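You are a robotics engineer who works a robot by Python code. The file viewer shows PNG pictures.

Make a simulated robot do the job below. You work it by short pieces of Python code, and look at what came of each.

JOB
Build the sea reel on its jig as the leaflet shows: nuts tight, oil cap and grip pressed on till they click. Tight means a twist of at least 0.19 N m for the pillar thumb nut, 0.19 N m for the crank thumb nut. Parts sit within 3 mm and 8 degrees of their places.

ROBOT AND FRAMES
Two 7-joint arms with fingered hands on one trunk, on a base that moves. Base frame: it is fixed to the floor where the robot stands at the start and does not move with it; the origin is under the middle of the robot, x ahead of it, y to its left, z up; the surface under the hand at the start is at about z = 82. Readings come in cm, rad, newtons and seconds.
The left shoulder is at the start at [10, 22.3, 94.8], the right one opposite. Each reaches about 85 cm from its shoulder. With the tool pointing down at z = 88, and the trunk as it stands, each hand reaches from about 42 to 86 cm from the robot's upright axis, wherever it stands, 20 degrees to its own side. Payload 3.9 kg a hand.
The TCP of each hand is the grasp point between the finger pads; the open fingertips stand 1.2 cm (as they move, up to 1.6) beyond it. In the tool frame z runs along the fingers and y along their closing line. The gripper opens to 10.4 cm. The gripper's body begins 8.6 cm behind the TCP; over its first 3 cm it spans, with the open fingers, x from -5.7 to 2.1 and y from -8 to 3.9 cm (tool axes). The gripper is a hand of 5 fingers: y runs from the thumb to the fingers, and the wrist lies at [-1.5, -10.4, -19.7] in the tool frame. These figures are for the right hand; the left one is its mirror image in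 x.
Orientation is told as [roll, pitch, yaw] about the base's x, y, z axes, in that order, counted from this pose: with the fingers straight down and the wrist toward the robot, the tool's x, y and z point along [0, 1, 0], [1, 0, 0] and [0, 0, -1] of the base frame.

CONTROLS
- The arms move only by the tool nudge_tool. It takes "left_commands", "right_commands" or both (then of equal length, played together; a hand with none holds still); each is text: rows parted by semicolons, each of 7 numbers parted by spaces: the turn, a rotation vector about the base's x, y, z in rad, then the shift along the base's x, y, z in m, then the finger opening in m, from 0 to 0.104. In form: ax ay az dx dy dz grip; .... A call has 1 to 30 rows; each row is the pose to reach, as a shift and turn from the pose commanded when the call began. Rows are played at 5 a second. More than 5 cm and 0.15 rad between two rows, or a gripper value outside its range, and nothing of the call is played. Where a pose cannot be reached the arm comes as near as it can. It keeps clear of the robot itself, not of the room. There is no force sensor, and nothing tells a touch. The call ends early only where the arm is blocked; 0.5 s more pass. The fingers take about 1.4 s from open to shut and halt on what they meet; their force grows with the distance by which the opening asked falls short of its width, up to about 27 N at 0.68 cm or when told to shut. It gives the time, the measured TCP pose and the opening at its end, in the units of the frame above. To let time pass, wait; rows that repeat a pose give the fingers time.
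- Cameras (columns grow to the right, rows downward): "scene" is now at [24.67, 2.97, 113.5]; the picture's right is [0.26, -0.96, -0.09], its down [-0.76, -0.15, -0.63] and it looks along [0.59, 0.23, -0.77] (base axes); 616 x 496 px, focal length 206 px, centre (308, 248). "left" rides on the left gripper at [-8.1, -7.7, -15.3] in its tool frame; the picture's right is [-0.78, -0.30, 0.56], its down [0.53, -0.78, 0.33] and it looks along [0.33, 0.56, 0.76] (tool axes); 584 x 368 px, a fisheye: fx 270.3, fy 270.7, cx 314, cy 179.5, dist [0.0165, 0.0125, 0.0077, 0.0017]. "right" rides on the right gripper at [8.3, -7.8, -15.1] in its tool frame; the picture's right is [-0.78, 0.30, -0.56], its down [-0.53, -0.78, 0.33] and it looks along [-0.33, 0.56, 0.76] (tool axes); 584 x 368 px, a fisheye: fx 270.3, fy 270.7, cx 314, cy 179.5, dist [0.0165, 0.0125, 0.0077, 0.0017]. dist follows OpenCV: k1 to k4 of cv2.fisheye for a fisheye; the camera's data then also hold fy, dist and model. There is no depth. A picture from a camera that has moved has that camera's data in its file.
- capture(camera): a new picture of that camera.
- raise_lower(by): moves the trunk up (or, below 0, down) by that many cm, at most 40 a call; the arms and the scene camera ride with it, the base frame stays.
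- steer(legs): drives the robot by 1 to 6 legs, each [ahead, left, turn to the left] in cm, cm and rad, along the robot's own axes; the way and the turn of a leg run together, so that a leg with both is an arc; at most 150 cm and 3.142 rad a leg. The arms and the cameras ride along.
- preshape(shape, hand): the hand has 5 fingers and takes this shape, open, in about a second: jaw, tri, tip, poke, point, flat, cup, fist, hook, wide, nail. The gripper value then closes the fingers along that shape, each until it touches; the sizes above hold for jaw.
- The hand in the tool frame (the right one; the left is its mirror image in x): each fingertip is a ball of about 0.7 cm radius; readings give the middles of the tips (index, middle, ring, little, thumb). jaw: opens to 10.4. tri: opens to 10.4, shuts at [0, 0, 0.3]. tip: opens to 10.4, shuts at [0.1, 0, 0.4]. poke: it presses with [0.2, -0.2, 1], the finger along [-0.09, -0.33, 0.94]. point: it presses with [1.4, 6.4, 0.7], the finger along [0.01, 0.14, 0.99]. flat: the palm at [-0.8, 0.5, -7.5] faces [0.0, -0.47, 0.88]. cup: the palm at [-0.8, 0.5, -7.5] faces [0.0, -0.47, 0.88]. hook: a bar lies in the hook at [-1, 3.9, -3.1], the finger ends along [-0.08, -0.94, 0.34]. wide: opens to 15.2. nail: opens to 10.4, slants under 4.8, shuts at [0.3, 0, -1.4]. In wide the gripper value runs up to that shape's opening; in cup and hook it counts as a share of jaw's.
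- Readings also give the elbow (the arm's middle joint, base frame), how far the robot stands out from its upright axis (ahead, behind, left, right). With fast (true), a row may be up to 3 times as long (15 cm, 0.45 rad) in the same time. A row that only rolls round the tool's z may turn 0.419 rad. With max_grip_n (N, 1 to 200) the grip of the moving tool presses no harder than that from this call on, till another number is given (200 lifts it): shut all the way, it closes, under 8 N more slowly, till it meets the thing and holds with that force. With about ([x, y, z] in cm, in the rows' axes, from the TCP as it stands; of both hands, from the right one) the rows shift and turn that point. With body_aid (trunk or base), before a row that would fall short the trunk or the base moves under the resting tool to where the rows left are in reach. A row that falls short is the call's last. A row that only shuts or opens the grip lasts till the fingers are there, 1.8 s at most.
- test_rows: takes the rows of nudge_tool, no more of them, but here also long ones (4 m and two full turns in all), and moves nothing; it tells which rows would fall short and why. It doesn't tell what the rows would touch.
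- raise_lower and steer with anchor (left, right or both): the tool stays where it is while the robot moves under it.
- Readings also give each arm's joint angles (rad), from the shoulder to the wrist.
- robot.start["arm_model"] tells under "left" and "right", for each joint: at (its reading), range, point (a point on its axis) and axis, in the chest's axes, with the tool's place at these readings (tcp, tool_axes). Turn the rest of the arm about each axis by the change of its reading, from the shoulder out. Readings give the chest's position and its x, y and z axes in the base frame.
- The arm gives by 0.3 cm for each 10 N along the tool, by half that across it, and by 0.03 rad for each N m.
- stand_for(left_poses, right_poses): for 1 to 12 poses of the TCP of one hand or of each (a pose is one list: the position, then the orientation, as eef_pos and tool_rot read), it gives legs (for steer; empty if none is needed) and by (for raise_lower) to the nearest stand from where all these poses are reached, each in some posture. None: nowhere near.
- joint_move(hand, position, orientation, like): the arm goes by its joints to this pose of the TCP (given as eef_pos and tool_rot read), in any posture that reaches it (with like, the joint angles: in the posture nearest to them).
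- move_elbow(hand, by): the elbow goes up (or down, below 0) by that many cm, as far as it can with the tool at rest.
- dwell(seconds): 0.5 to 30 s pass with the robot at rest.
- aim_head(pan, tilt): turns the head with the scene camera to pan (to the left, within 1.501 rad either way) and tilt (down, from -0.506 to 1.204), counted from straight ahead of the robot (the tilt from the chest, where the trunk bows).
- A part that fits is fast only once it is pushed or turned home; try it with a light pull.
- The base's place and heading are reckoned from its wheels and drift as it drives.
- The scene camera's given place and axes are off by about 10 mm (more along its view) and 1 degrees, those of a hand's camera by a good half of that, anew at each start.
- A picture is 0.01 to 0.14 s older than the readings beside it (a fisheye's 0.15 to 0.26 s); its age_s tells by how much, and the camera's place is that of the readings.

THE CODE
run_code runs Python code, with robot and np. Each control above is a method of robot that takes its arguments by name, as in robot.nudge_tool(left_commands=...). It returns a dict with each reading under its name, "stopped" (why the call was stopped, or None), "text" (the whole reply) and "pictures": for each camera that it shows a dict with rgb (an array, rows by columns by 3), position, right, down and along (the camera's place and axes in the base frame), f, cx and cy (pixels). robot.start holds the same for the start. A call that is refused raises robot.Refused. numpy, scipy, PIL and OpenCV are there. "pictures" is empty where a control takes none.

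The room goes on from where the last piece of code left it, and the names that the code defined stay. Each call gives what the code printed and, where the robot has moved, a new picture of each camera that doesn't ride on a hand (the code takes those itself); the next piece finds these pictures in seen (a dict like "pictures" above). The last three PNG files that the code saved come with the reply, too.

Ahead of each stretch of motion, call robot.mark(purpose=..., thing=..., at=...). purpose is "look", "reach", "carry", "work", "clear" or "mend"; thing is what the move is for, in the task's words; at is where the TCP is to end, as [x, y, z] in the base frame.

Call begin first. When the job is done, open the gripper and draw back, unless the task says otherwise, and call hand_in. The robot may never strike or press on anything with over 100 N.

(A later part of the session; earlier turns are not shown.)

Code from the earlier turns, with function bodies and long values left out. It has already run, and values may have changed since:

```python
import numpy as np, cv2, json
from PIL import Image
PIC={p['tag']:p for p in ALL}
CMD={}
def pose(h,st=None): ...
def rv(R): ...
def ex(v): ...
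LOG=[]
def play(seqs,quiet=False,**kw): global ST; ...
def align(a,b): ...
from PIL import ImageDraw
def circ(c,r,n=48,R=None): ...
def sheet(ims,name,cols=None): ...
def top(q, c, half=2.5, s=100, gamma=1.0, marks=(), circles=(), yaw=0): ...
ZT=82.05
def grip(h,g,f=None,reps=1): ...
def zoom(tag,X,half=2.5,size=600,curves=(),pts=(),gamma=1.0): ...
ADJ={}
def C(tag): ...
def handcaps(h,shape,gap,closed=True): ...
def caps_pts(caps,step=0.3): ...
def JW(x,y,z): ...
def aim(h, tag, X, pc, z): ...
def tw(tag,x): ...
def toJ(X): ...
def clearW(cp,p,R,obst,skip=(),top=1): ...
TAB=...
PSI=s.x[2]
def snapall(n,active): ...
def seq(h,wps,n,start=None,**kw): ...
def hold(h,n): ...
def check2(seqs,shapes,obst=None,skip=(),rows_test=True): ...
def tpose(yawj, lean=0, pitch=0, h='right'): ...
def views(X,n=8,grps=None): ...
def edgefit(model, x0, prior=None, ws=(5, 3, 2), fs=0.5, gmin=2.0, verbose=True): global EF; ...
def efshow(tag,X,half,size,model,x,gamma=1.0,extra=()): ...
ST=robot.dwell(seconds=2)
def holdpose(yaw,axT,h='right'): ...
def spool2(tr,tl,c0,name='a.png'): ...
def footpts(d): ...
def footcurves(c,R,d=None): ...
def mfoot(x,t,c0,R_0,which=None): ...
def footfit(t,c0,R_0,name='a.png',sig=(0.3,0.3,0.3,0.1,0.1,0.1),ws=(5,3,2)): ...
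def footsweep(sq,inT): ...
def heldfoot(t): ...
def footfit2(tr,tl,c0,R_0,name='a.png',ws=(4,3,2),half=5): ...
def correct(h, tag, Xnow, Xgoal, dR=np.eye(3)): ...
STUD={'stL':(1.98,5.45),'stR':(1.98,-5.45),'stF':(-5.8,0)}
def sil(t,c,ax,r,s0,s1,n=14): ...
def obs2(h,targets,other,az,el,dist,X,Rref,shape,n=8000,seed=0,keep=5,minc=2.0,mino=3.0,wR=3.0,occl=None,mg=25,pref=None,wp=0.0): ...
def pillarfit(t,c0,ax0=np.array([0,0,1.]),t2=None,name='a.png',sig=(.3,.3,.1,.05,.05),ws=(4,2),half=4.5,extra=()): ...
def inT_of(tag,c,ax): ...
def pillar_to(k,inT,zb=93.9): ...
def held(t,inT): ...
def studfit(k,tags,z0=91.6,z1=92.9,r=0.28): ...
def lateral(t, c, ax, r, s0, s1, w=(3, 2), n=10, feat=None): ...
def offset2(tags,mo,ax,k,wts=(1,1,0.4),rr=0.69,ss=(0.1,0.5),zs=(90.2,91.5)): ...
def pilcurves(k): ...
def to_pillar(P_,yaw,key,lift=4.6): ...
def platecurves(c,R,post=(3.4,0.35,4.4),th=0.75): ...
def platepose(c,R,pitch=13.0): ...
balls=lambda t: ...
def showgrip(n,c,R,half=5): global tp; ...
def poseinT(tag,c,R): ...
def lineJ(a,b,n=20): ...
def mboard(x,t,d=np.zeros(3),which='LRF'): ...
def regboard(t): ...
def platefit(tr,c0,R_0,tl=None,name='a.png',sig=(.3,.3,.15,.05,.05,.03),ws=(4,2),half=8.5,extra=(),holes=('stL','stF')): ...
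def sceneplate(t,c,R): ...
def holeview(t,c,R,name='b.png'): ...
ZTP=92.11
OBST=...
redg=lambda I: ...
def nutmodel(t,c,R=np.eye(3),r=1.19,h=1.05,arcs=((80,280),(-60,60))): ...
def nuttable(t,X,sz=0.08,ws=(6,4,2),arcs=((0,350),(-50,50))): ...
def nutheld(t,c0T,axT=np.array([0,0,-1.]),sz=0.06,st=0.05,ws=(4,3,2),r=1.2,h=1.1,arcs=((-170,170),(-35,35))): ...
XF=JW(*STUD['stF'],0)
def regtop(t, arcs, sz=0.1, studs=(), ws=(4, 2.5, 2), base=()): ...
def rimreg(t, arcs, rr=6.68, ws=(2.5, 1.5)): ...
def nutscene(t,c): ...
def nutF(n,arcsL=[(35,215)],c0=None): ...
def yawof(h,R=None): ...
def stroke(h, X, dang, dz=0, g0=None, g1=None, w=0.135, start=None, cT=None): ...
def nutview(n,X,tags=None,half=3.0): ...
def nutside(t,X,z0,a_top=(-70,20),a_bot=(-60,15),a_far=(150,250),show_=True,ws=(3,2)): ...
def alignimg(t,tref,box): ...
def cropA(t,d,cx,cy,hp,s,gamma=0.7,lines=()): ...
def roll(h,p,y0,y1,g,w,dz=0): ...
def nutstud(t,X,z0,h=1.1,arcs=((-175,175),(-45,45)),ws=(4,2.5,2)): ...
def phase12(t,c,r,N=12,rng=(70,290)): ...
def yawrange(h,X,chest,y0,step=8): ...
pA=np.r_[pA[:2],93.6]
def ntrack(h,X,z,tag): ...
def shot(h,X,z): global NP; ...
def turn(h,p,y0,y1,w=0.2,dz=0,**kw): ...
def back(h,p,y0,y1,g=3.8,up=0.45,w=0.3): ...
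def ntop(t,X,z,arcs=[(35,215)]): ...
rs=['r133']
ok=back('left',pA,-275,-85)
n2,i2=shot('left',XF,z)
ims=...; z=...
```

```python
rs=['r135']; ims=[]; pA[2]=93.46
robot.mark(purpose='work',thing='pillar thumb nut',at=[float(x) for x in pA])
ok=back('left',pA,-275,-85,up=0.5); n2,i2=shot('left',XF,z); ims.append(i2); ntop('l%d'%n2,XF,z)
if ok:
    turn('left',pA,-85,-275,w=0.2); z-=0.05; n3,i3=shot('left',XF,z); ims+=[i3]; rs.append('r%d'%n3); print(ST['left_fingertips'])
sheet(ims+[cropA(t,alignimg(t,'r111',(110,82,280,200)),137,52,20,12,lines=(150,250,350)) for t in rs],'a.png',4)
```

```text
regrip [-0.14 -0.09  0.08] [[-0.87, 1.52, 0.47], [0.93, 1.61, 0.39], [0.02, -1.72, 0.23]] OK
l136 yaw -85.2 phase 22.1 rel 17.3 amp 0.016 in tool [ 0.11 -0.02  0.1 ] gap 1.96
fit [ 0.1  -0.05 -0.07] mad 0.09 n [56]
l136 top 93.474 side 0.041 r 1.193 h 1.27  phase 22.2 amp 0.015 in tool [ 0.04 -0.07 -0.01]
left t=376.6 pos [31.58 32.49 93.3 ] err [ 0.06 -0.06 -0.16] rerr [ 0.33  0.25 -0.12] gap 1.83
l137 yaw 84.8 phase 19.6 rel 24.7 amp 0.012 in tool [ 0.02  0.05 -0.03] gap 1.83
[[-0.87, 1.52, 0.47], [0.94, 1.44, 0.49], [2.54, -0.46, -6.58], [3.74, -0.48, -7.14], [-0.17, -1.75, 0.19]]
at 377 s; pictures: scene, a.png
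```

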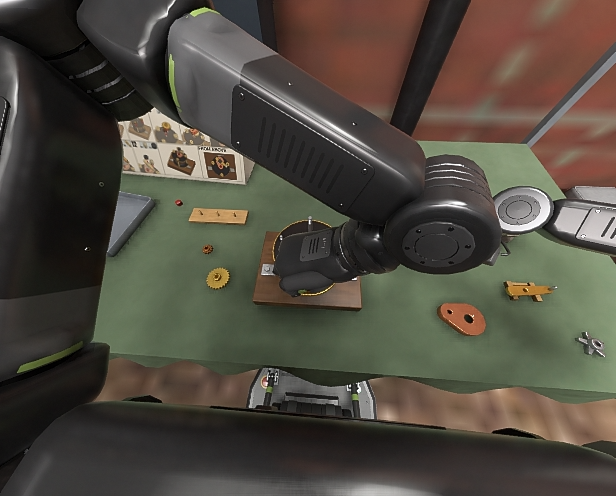

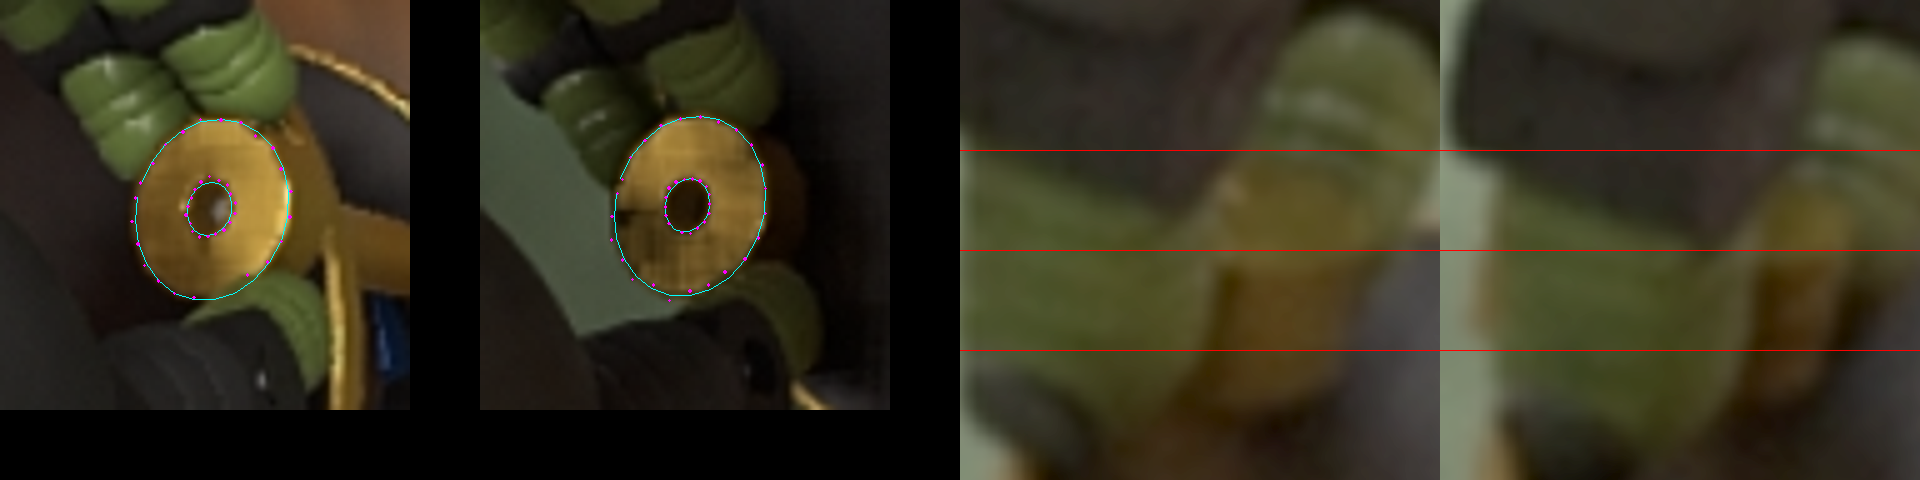

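```python
ims=[]; z=93.45; pA[2]=93.48
robot.mark(purpose='work',thing='pillar thumb nut',at=[float(x) for x in pA])
ok=back('left',pA,-275,-130,up=0.5); n2,i2=shot('left',XF,z); ims.append(i2)
if ok:
    grip('left',0,200,1); n2,i2=shot('left',XF,z); ims.append(i2)
    turn('left',pA,-130,-145,w=0.1); n3,i3=shot('left',XF,z); ims+=[i3]; print(ST['left_fingertips'])
sheet(ims,'a.png',4)
```

```text
regrip [ 0.08 -0.12  0.04] [[-0.87, 1.36, 0.41], [0.89, 1.3, 0.43], [-0.06, -2.02, 0.27]] OK
l138 yaw -130.3 phase 20.2 rel 0.5 amp 0.012 in tool [-0.06 -0.16  0.07] gap 1.66
left t=382.9 pos [31.4  32.46 93.62] err [-0.12 -0.09  0.14] rerr [-0.3   0.18 -0.27] gap 1.26
tips [-0.9, 1.2, 0.43] [0.03, -1.74, 0.36]
l139 yaw -130.3 phase 21.7 rel 2.0 amp 0.024 in tool [ 0.04 -0.1   0.13] gap 1.26
left t=384.3 pos [31.64 32.44 93.5 ] err [ 0.12 -0.11  0.02] rerr [-0.36  0.04  0.01] gap 1.01
l140 yaw -145.0 phase 28.3 rel 23.3 amp 0.005 in tool [-0.23 -0.09  0.02] gap 1.01
[[-1.68, 0.72, 0.33], [0.97, 1.14, 0.42], [2.44, -0.56, -6.6], [3.7, -0.65, -7.1], [-0.09, -1.78, 0.34]]
at 384 s; pictures: scene, a.png
```

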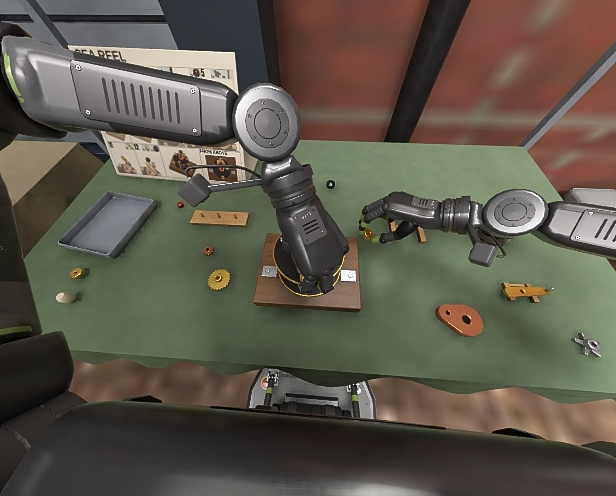

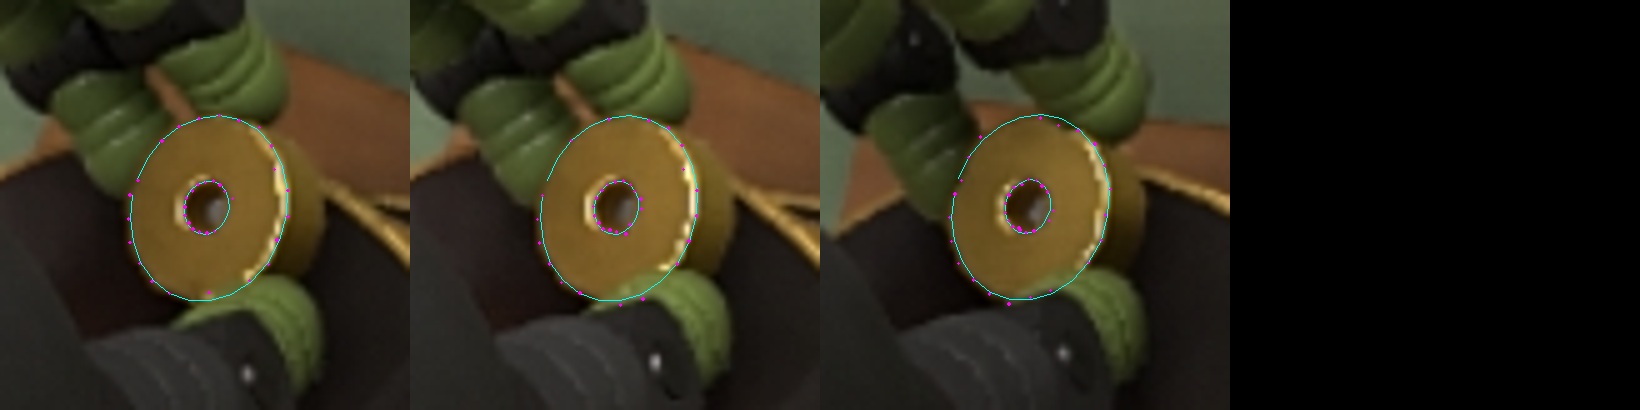

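```python
def nuttop(t,X,z,half=1.7,s=150,gamma=0.8):
    ADJ.pop(t,None)
    m=lambda x:nutmodel(t,np.r_[X[:2]+x[:2],z],r=x[2],h=1.02,arcs=((-175,175),(-45,45)))[:2]
    x=edgefit(m,[0,0,1.19],prior=lambda x:[x[0]/.3,x[1]/.3,(x[2]-1.19)/.03],ws=(5,3,2),gmin=1,verbose=False)
    c=np.r_[X[:2]+x[:2],z]; a=np.radians(np.arange(0,360,30))+PSI
    mk=c+1.45*np.c_[np.cos(a),np.sin(a),0*a]
    im=top(C(t),c,half,s,gamma,marks=[(mk,'white')],yaw=PSI); ImageDraw.Draw(im).text((15,15),t,fill='yellow'); return im
sheet([nuttop(t,XF,93.45) for t in ('l134','l135','l136','l137','l138','l139','l140')],'a.png',4)
```

```text
at 384 s; pictures: none, as the robot has not moved
```

View /workdir/runs/start0/a.png

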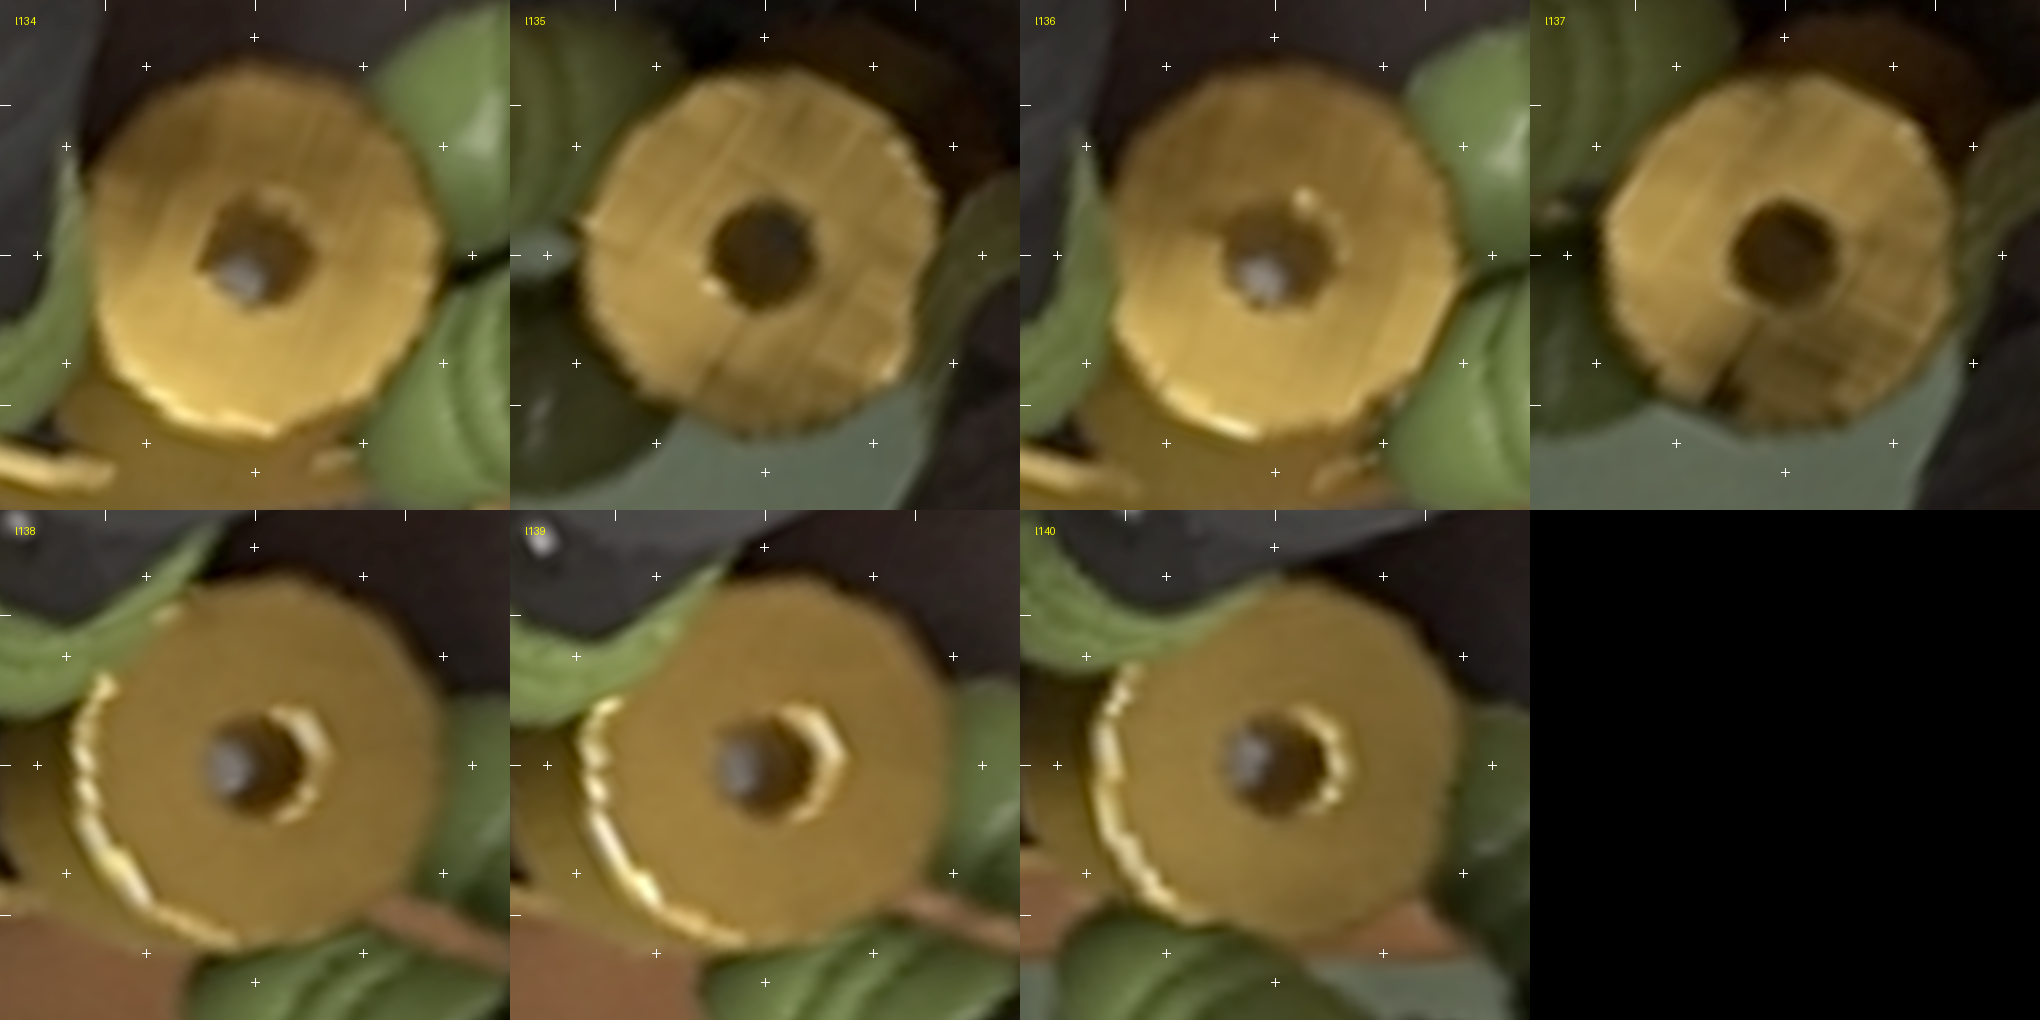

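```python
robot.mark(purpose='work',thing='pillar thumb nut',at=[float(x) for x in pA])
turn('left',pA,-145,-165,w=0.1); n3,i3=shot('left',XF,z); print(ST['left_fingertips'])
sheet([nuttop(t,XF,93.45) for t in ('l139','l140','l%d'%n3)]+[i3],'a.png',4)
```

```text
left t=385.7 pos [31.57 32.5  93.49] err [ 0.05 -0.05  0.01] rerr [-0.13  0.    0.36] gap 1.13
l141 yaw -164.7 phase 13.9 rel 28.6 amp 0.017 in tool [-0.15 -0.05  0.07] gap 1.13
[[-0.83, 1.42, 0.54], [1.25, 0.87, 0.29], [2.44, -0.56, -6.6], [3.7, -0.65, -7.1], [-0.4, -1.64, 0.18]]
at 386 s; pictures: scene
```

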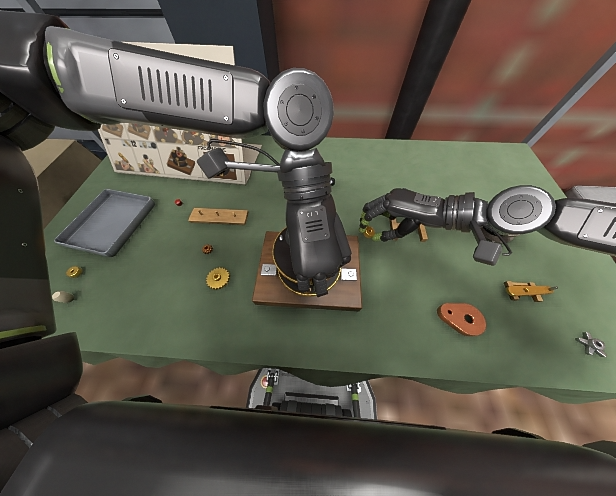

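View /workdir/runs/start0/a.png

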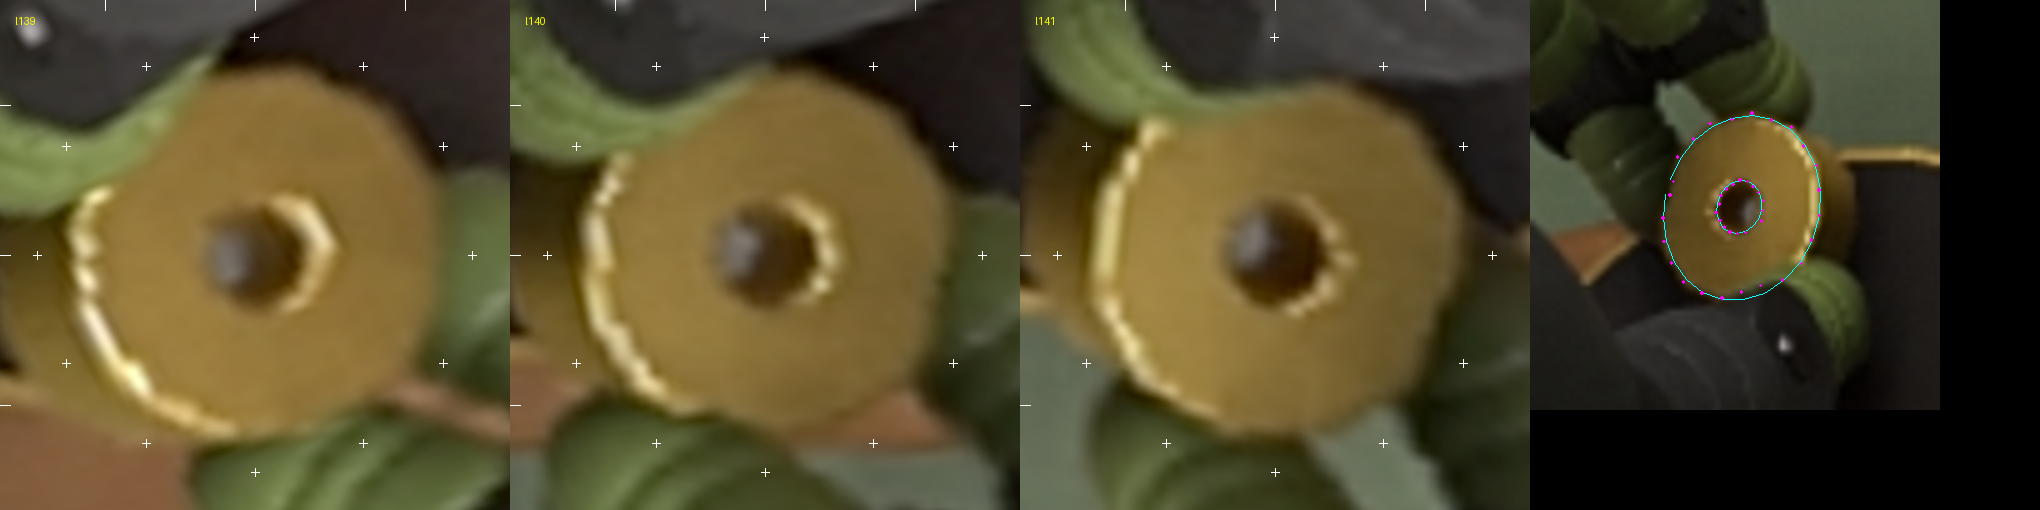

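```python
ims=[top(C(t),[22,85,83.0],9,45,marks=[(np.array([24.3,85.5,83.2]),'red')]) for t in ('s108','s141')]
print(views(np.array([24.3,85.5,83.2]),8))
ims+=[top(C(t),[22,85,83.0],9,45,marks=[(np.array([24.3,85.5,83.2]),'red')]) for _,t in views(np.array([24.3,85.5,83.2]),2)]
sheet(ims,'a.png',2)
```

```text
[(49.8, 'l1'), (61.2, 'r37'), (61.3, 'r36'), (61.5, 'r35'), (61.7, 'r38'), (65.3, 'l129'), (65.8, 'l121'), (65.8, 'l125')]
at 386 s; pictures: a.png
```

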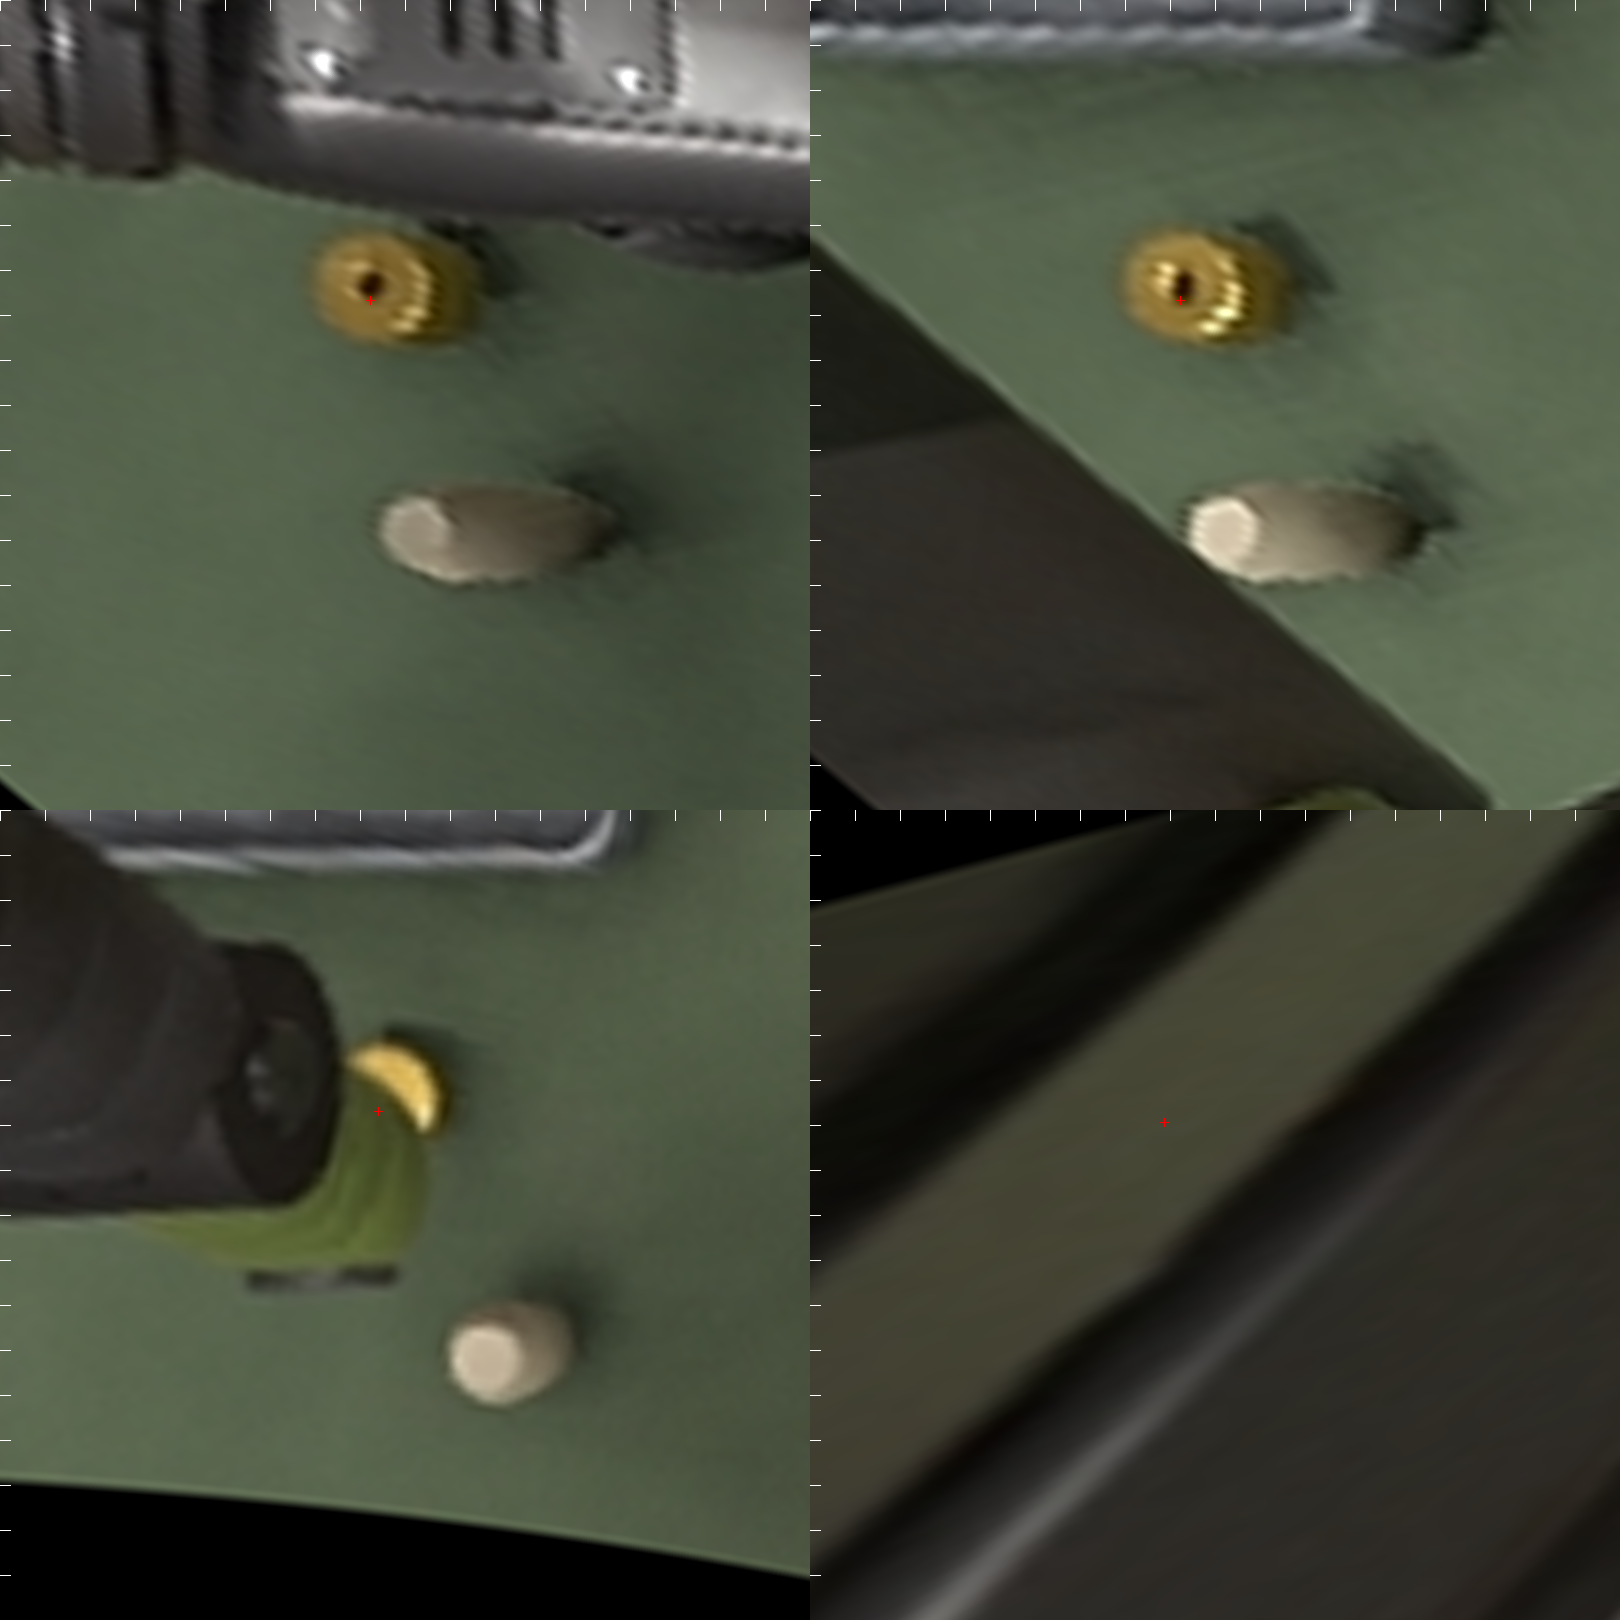

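```python
TAB['nutA']=((24.65,85.35),1.2,83.35); TAB['gripiv']=((19.15,82.6),1.2,85.1); TAB['red']=((48.7,72.6),1.0,83.5)
for k,y in enumerate(np.arange(80,100,2.)): TAB['tray%d'%k]=((30.4,y),1.0,84.5)
RA=tpose(-95,h='left'); pcN=np.array([0,-0.1,0.38]); XA=np.array([24.65,85.35,83.3])
pH=XA-RA@pcN*[1,1,0]+[0,0,3.2]
p0,R_0=CMD['left']
s=[(p0,R_0,3.8)]+seq('left',[(p0+[0,0,3.5],R_0,3.8),(np.array([28,50,98.]),tpose(-125,h='left')),(pH+[0,-3,5],RA),(pH,RA,3.8)],None,start=(p0,R_0,3.8),v=4.2,blend=2.5)
check2({'left':s},{'left':('tri',3.8),'right':('tri',2.2)},skip=('stF','top'))
robot.mark(purpose='clear',thing='pillar thumb nut',at=[float(x) for x in s[3][0]])
robot.mark(purpose='reach',thing='pillar thumb nut',at=[float(x) for x in pH])
play({'left':s},max_grip_n=6)
snapall(142,'left'); NP=143
regtop('r142',[(-170,-30)],studs=('stR',))
sheet([zoom('r142',XF+[0,0,92.8],2.2,800,gamma=0.7,curves=[(circ(XF+[0,0,ZTP],1.19),'red'),(circ(XF+[0,0,ZTP+1.25],1.19),'cyan')]),zoom('r142',XF+[0,0,92.8],2.2,800,gamma=0.7),zoom('l142',XA,5,800,pts=[(XA,'red')])],'b.png')
```

```text
18 rows {'left': (1.22, 'spindle', 'tprox', 0), 'right': (99,), 'both': (14.6, 0)}
every row is in reach
left t=391.6 pos [24.87 85.15 86.55] err [ 0.21 -0.1   0.05] rerr [-0.23 -0.02 -0.2 ] gap 3.95
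fit [ 0.07 -0.07  0.08] mad 0.16 n [56, 6, 6]
at 392 s; pictures: scene
```

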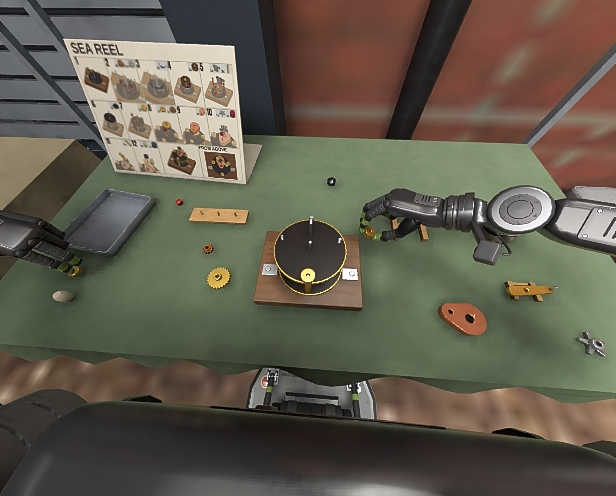

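View /workdir/runs/start0/b.png

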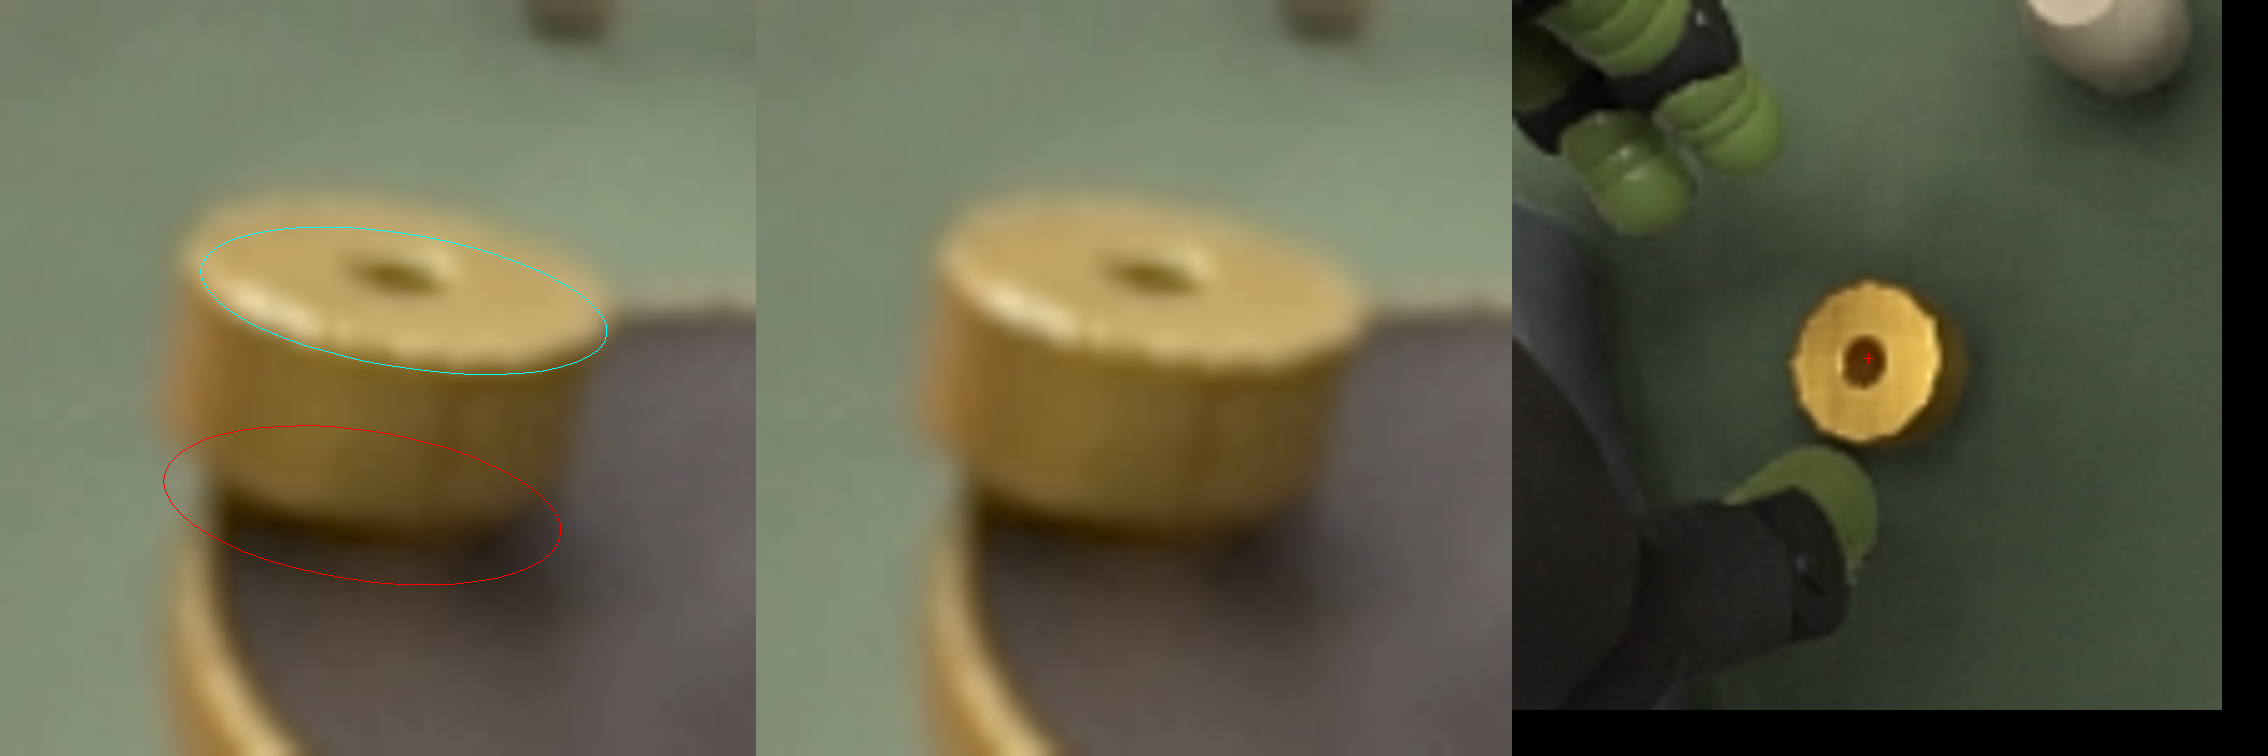

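```python
NH=1.35
def nuttable2(t,X,z=ZT+1.35,sz=0.03,ws=(6,4,2),arcs=((0,350),(-50,50))):
    m=lambda x:nutmodel(t,np.r_[x[:2],z+x[2]],arcs=arcs)[:2]
    x=edgefit(m,[X[0],X[1],0],prior=lambda x:[x[2]/sz],ws=ws,gmin=1)
    c=np.r_[x[:2],z+x[2]]; pm,Rm=PIC[t]['tool']; print(t,'nut top',c,'in tool',Rm.T@(c-pm-ADJ.get(t,0)))
    return c,efshow(t,c,3.0,600,m,x)
cA,i1=nuttable2('l142',XA); nuttable2('l142',XA,sz=5)
c,i2=nuttable2('r109',[57.9,-21.03],ws=(4,3,2),arcs=((-175,175),(0,0)))
c,i3=nuttable2('l109',[26.3,66],ws=(4,3,2),arcs=((-175,175),(0,0)))
def nutheld(t,c0T,axT=np.array([0,0,-1.]),sz=0.02,st=0.05,ws=(4,3,2),r=1.19,h=1.03,arcs=((-170,170),(-35,35))):
    pm,Rm=PIC[t]['tool']; c0=tw(t,c0T); R_0=align(np.array([0,0,1.]),Rm@axT)
    def m(x):
        return nutmodel(t,c0+Rm@x[:3],ex(Rm@np.r_[x[3:5],0])@R_0,r=r,h=h,arcs=arcs)
    x=edgefit(m,np.zeros(5),prior=lambda x:[x[0]/.3,x[1]/.3,x[2]/sz,x[3]/st,x[4]/st],ws=ws,gmin=1,verbose=False)
    c=c0+Rm@x[:3]; ax=(ex(Rm@np.r_[x[3:5],0])@R_0)[:,2]; inT=inT_of(t,c,ax); print(t,'in tool',inT[0],np.round(inT[1],3))
    return inT,efshow(t,c,2.5,600,m,x)
for t in ('r109','r110','r111','r142'): inT,i4=nutheld(t,[0.12,-0.05,-0.2])
for t in ('l111','l112','l113','l114','l115'):
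    inT,i5=nutheld(t,[-0.2,0.16,-0.17]); c,ax=held(t,inT); print(toJ(c-NH*ax))
sheet([i1,i2,i3,i4],'a.png',4)
```

```text
fit [24.68 85.4  -0.  ] mad 0.34 n [19, 24]
l142 nut top [24.68 85.4  83.4 ] in tool [-0.18 -0.28  3.22]
fit [24.74 85.36 -0.13] mad 0.37 n [19, 24]
l142 nut top [24.74 85.36 83.27] in tool [-0.12 -0.24  3.34]
fit [ 57.72 -21.02  -0.  ] mad 0.44 n [19, 22]
r109 nut top [ 57.72 -21.03  83.4 ] in tool [ 0.12 -0.04 -0.23]
fit [26.2  66.03  0.  ] mad 0.29 n [19, 23]
l109 nut top [26.2  66.02 83.4 ] in tool [-0.18  0.22 -0.17]
r109 in tool [ 0.09 -0.01 -0.19] [ 0.04 -0.   -1.  ]
r110 in tool [ 0.09 -0.06 -0.2 ] [ 0.06 -0.05 -1.  ]
r111 in tool [ 0.11 -0.01 -0.2 ] [ 0.03  0.05 -1.  ]
r142 in tool [ 0.13 -0.01 -0.2 ] [ 0.04  0.05 -1.  ]
l111 in tool [-0.19  0.18 -0.16] [-0.01  0.01 -1.  ]
[[-5.71  0.05 93.77]]
l112 in tool [-0.2   0.19 -0.16] [ 0.    0.01 -1.  ]
[[-6.    0.09 93.32]]
l113 in tool [-0.21  0.22 -0.17] [-0.07 -0.01 -1.  ]
[[-6.01  0.03 92.97]]
l114 in tool [-0.24  0.2  -0.17] [-0.04 -0.01 -1.  ]
[[-5.91  0.07 92.91]]
l115 in tool [-0.14  0.25 -0.17] [-0.02  0.01 -1.  ]
[[-5.77  0.08 92.55]]
at 392 s; pictures: none, as the robot has not moved
```

```python
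OBST=[o for o in OBST if o[0]!='stF']+[('nF',-5.8,0,1.25,92,93.5)]
nutC=(np.array([0.11,-0.01,-0.2]),np.array([0,0,-1.]))
XR=JW(*STUD['stR'],0); XL=JW(*STUD['stL'],0); ZS=93.2
RR_=tpose(200); pR_=XR+[0,0,ZS+0.6+NH]-RR_@nutC[0]; print(pR_)
p0=CMD['right'][0]
sR=seq('right',[(JW(5,-13,96),tpose(95)),(JW(2.5,-8,98.5),tpose(175)),(pR_+[0,0,1.5],RR_),(pR_,RR_)],None,v=3.0,w=0.14,blend=2.0)
pG=aim('left','l142',cA,pcN,83.27); print(pG)
sL=seq('left',[(np.r_[pG[:2],pG[2]+1.5],),(pG,RA,3.6)],6,v=1.5,blend=0.8)
sL=hold('left',len(sR)-len(sL))+sL
check2({'left':sL,'right':sR},{'left':('tri',3.6),'right':('tri',2.2)},skip=('table',))
print([round(yawof('right',r[1])) for r in sR])
for g,dz in ((1.7,0),(3.8,2.5),(3.8,2.0),(3.4,0.45)):
    cp=caps_pts(handcaps('right','tri',g),0.4)
    cs=[(clearW(cp,XR+[0,0,93.48+dz],tpose(y),OBST,('top','stR','pilR','foot'))[0],y) for y in range(-115,255,10)]
    print(g,dz,sorted(cs)[:5])
```

```text
[40.05 28.53 94.95]
[24.47 85.41 83.15]
21 rows {'left': (0.62, 'nutA', 'ttip', 19), 'right': (1.27, 'stR', 'ttip', 20), 'both': (50.7, 20)}
every row is in reach
[63, 70, 76, 83, 89, 95, 102, 110, 117, 125, 133, 140, 148, 156, 163, -189, -181, -174, -166, -160, -160]
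1.7 0 [((0.46, 'post', 'mprox'), 95), ((0.5, 'post', 'mprox'), 85), ((0.62, 'post', 'lprox'), 145), ((0.64, 'post', 'lprox'), 135), ((0.77, 'post', 'mprox'), 105)]
3.8 2.5 [((0.91, 'post', 'tprox'), -105), ((0.94, 'post', 'mmid'), 95), ((1.0, 'post', 'mmid'), 85), ((1.05, 'post', 'tprox'), -115), ((1.05, 'post', 'tprox'), -95)]
3.8 2.0 [((0.71, 'post', 'tprox'), -105), ((0.72, 'post', 'mmid'), 95), ((0.75, 'post', 'mmid'), 85), ((0.85, 'post', 'tprox'), -115), ((0.85, 'post', 'tprox'), 245)]
3.4 0.45 [((-0.0, 'post', 'mprox'), 85), ((0.05, 'post', 'mprox'), 95), ((0.47, 'post', 'mprox'), 75), ((0.58, 'post', 'mprox'), 105), ((0.81, 'post', 'tprox'), -105)]
at 392 s; pictures: scene
```

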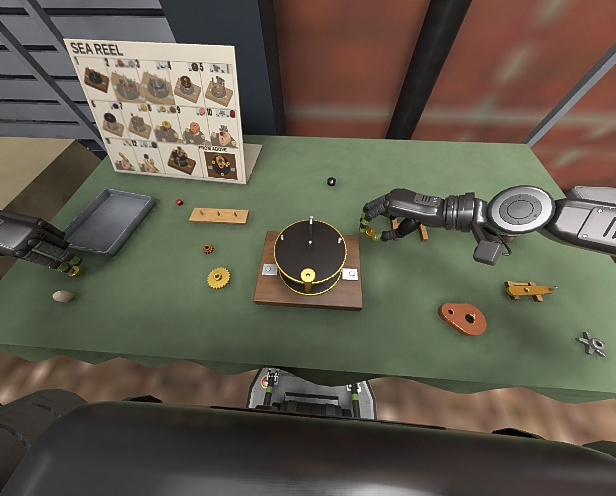

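```python
pG[2]=83.28
sL=seq('left',[(np.r_[pG[:2],pG[2]+1.5],),(pG,RA,3.6)],6,v=1.5,blend=0.8); sL=hold('left',len(sR)-len(sL))+sL
robot.mark(purpose='carry',thing='pillar thumb nut',at=[float(x) for x in pR_])
play({'left':sL,'right':sR})
snapall(143,'right')
cA,i1=nuttable2('l143',cA,ws=(4,3,2))
sheet([Image.fromarray(PIC['r143']['rgb']).resize((1168,736)),i1],'a.png',2)
```

```text
left t=396.9 pos [24.74 85.17 83.21] err [ 0.27 -0.24 -0.07] rerr [-0.35  0.03 -0.2 ] gap 3.78
right t=396.9 pos [40.04 28.56 94.89] err [-0.01  0.03 -0.06] rerr [-0.13 -0.01 -0.  ] gap 1.83
fit [24.6  85.29  0.  ] mad 0.35 n [19, 24]
l143 nut top [24.6  85.29 83.4 ] in tool [-0.14 -0.1  -0.11]
at 397 s; pictures: scene
```

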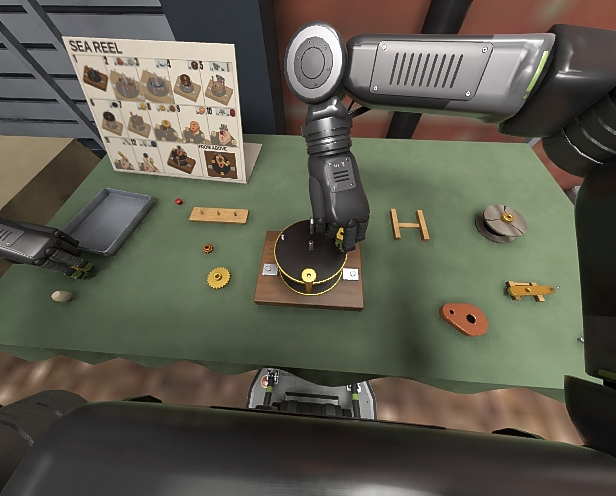

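View /workdir/runs/start0/a.png

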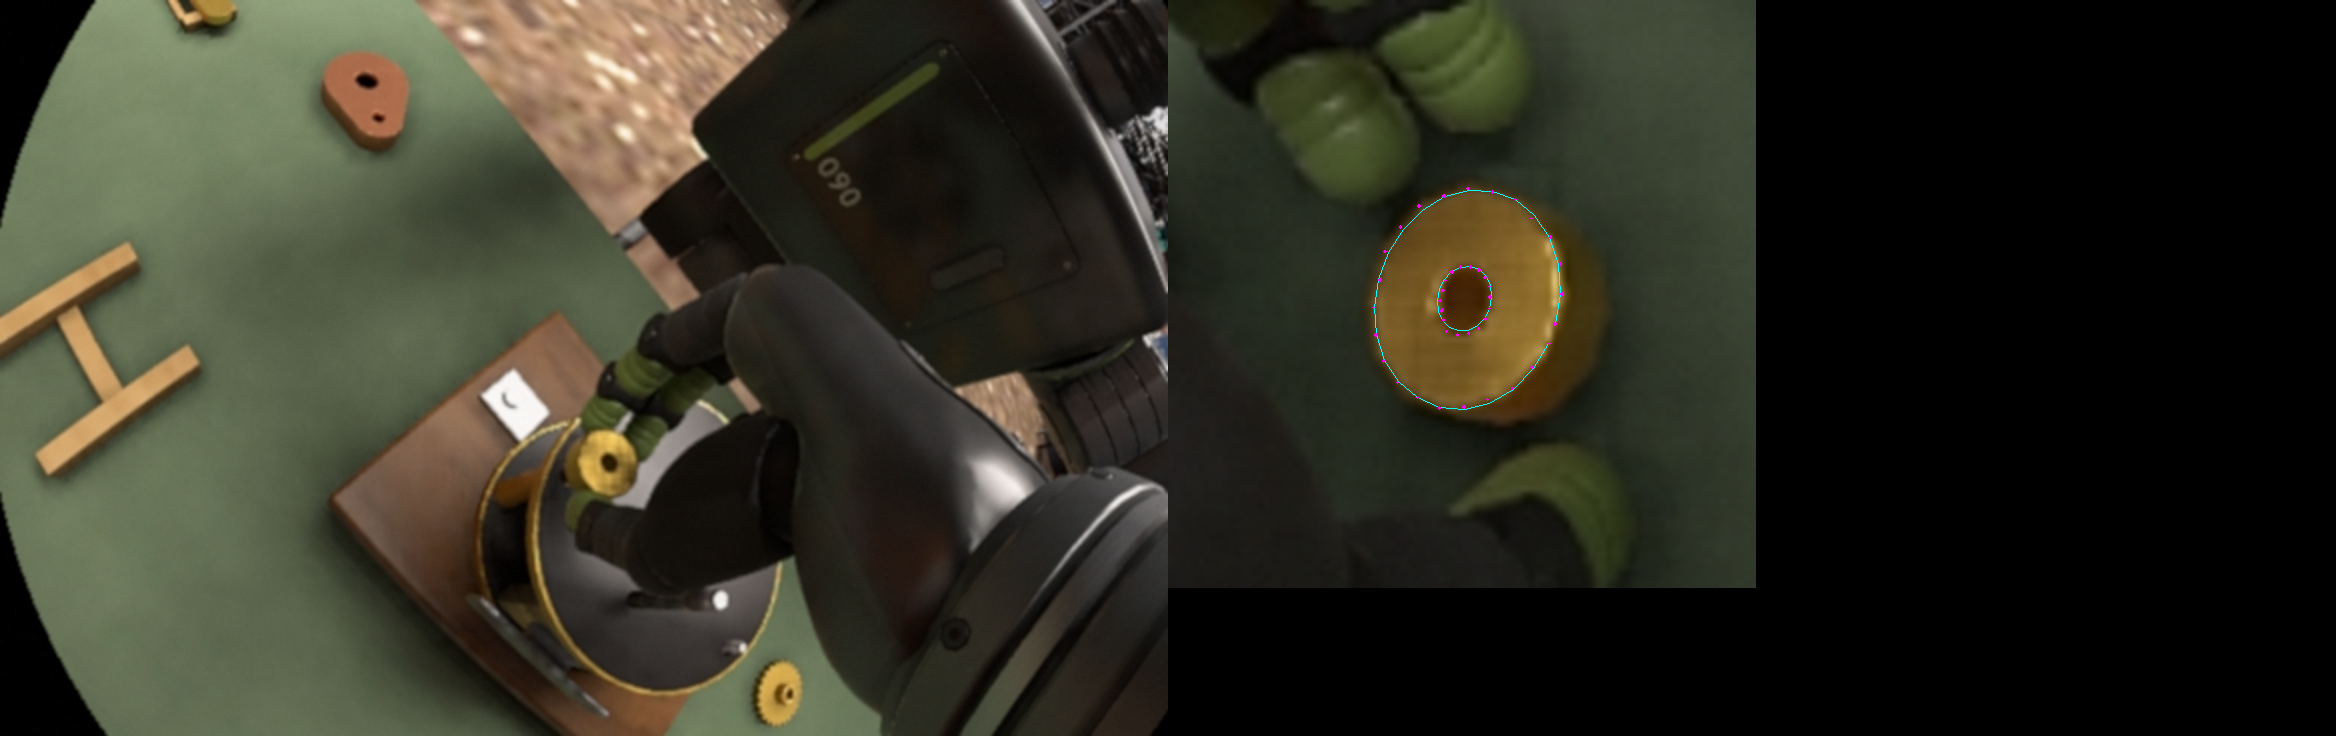

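```python
ARC_R=[(-100,60),(78,100)]
def nutR(n,h='right',X=None,arcs=None,c0=None,name='a.png'):
    X=XR if X is None else X; t=h[0]+str(n); im1=regtop(t,arcs or ARC_R,studs=())
    inT,im2=nutheld(t,nutC[0] if c0 is None else c0); c,ax=held(t,inT); print('nut top',toJ(c),'bottom',toJ(c-NH*ax),'stud',toJ(X))
    cv=[(circ(X+[0,0,ZTP],0.29),'red'),(circ(X+[0,0,ZS],0.29),'red'),(circ(c,1.19),'cyan')]
    ims=[im1,zoom(t,X+[0,0,93.5],2.5,800,curves=cv,gamma=0.7),zoom('s%d'%n,X+[0,0,93.5],3,800,curves=cv,gamma=0.7)]
    sheet(ims,name,3); return c,ax,inT
rimreg('s143',[(40,165),(195,270)])
c,ax,inT=nutR(143)
```

```text
fit [-0.03  0.01  6.49] mad 0.18 n [41, 24]
fit [-0.07  0.02 -0.06] mad 0.17 n [60, 8]
r143 in tool [ 0.11 -0.04 -0.2 ] [ 0.01  0.04 -1.  ]
nut top [[ 1.91 -5.39 95.01]] bottom [[ 1.95 -5.36 93.66]] stud [[ 1.98 -5.45  0.  ]]
at 397 s; pictures: none, as the robot has not moved
```

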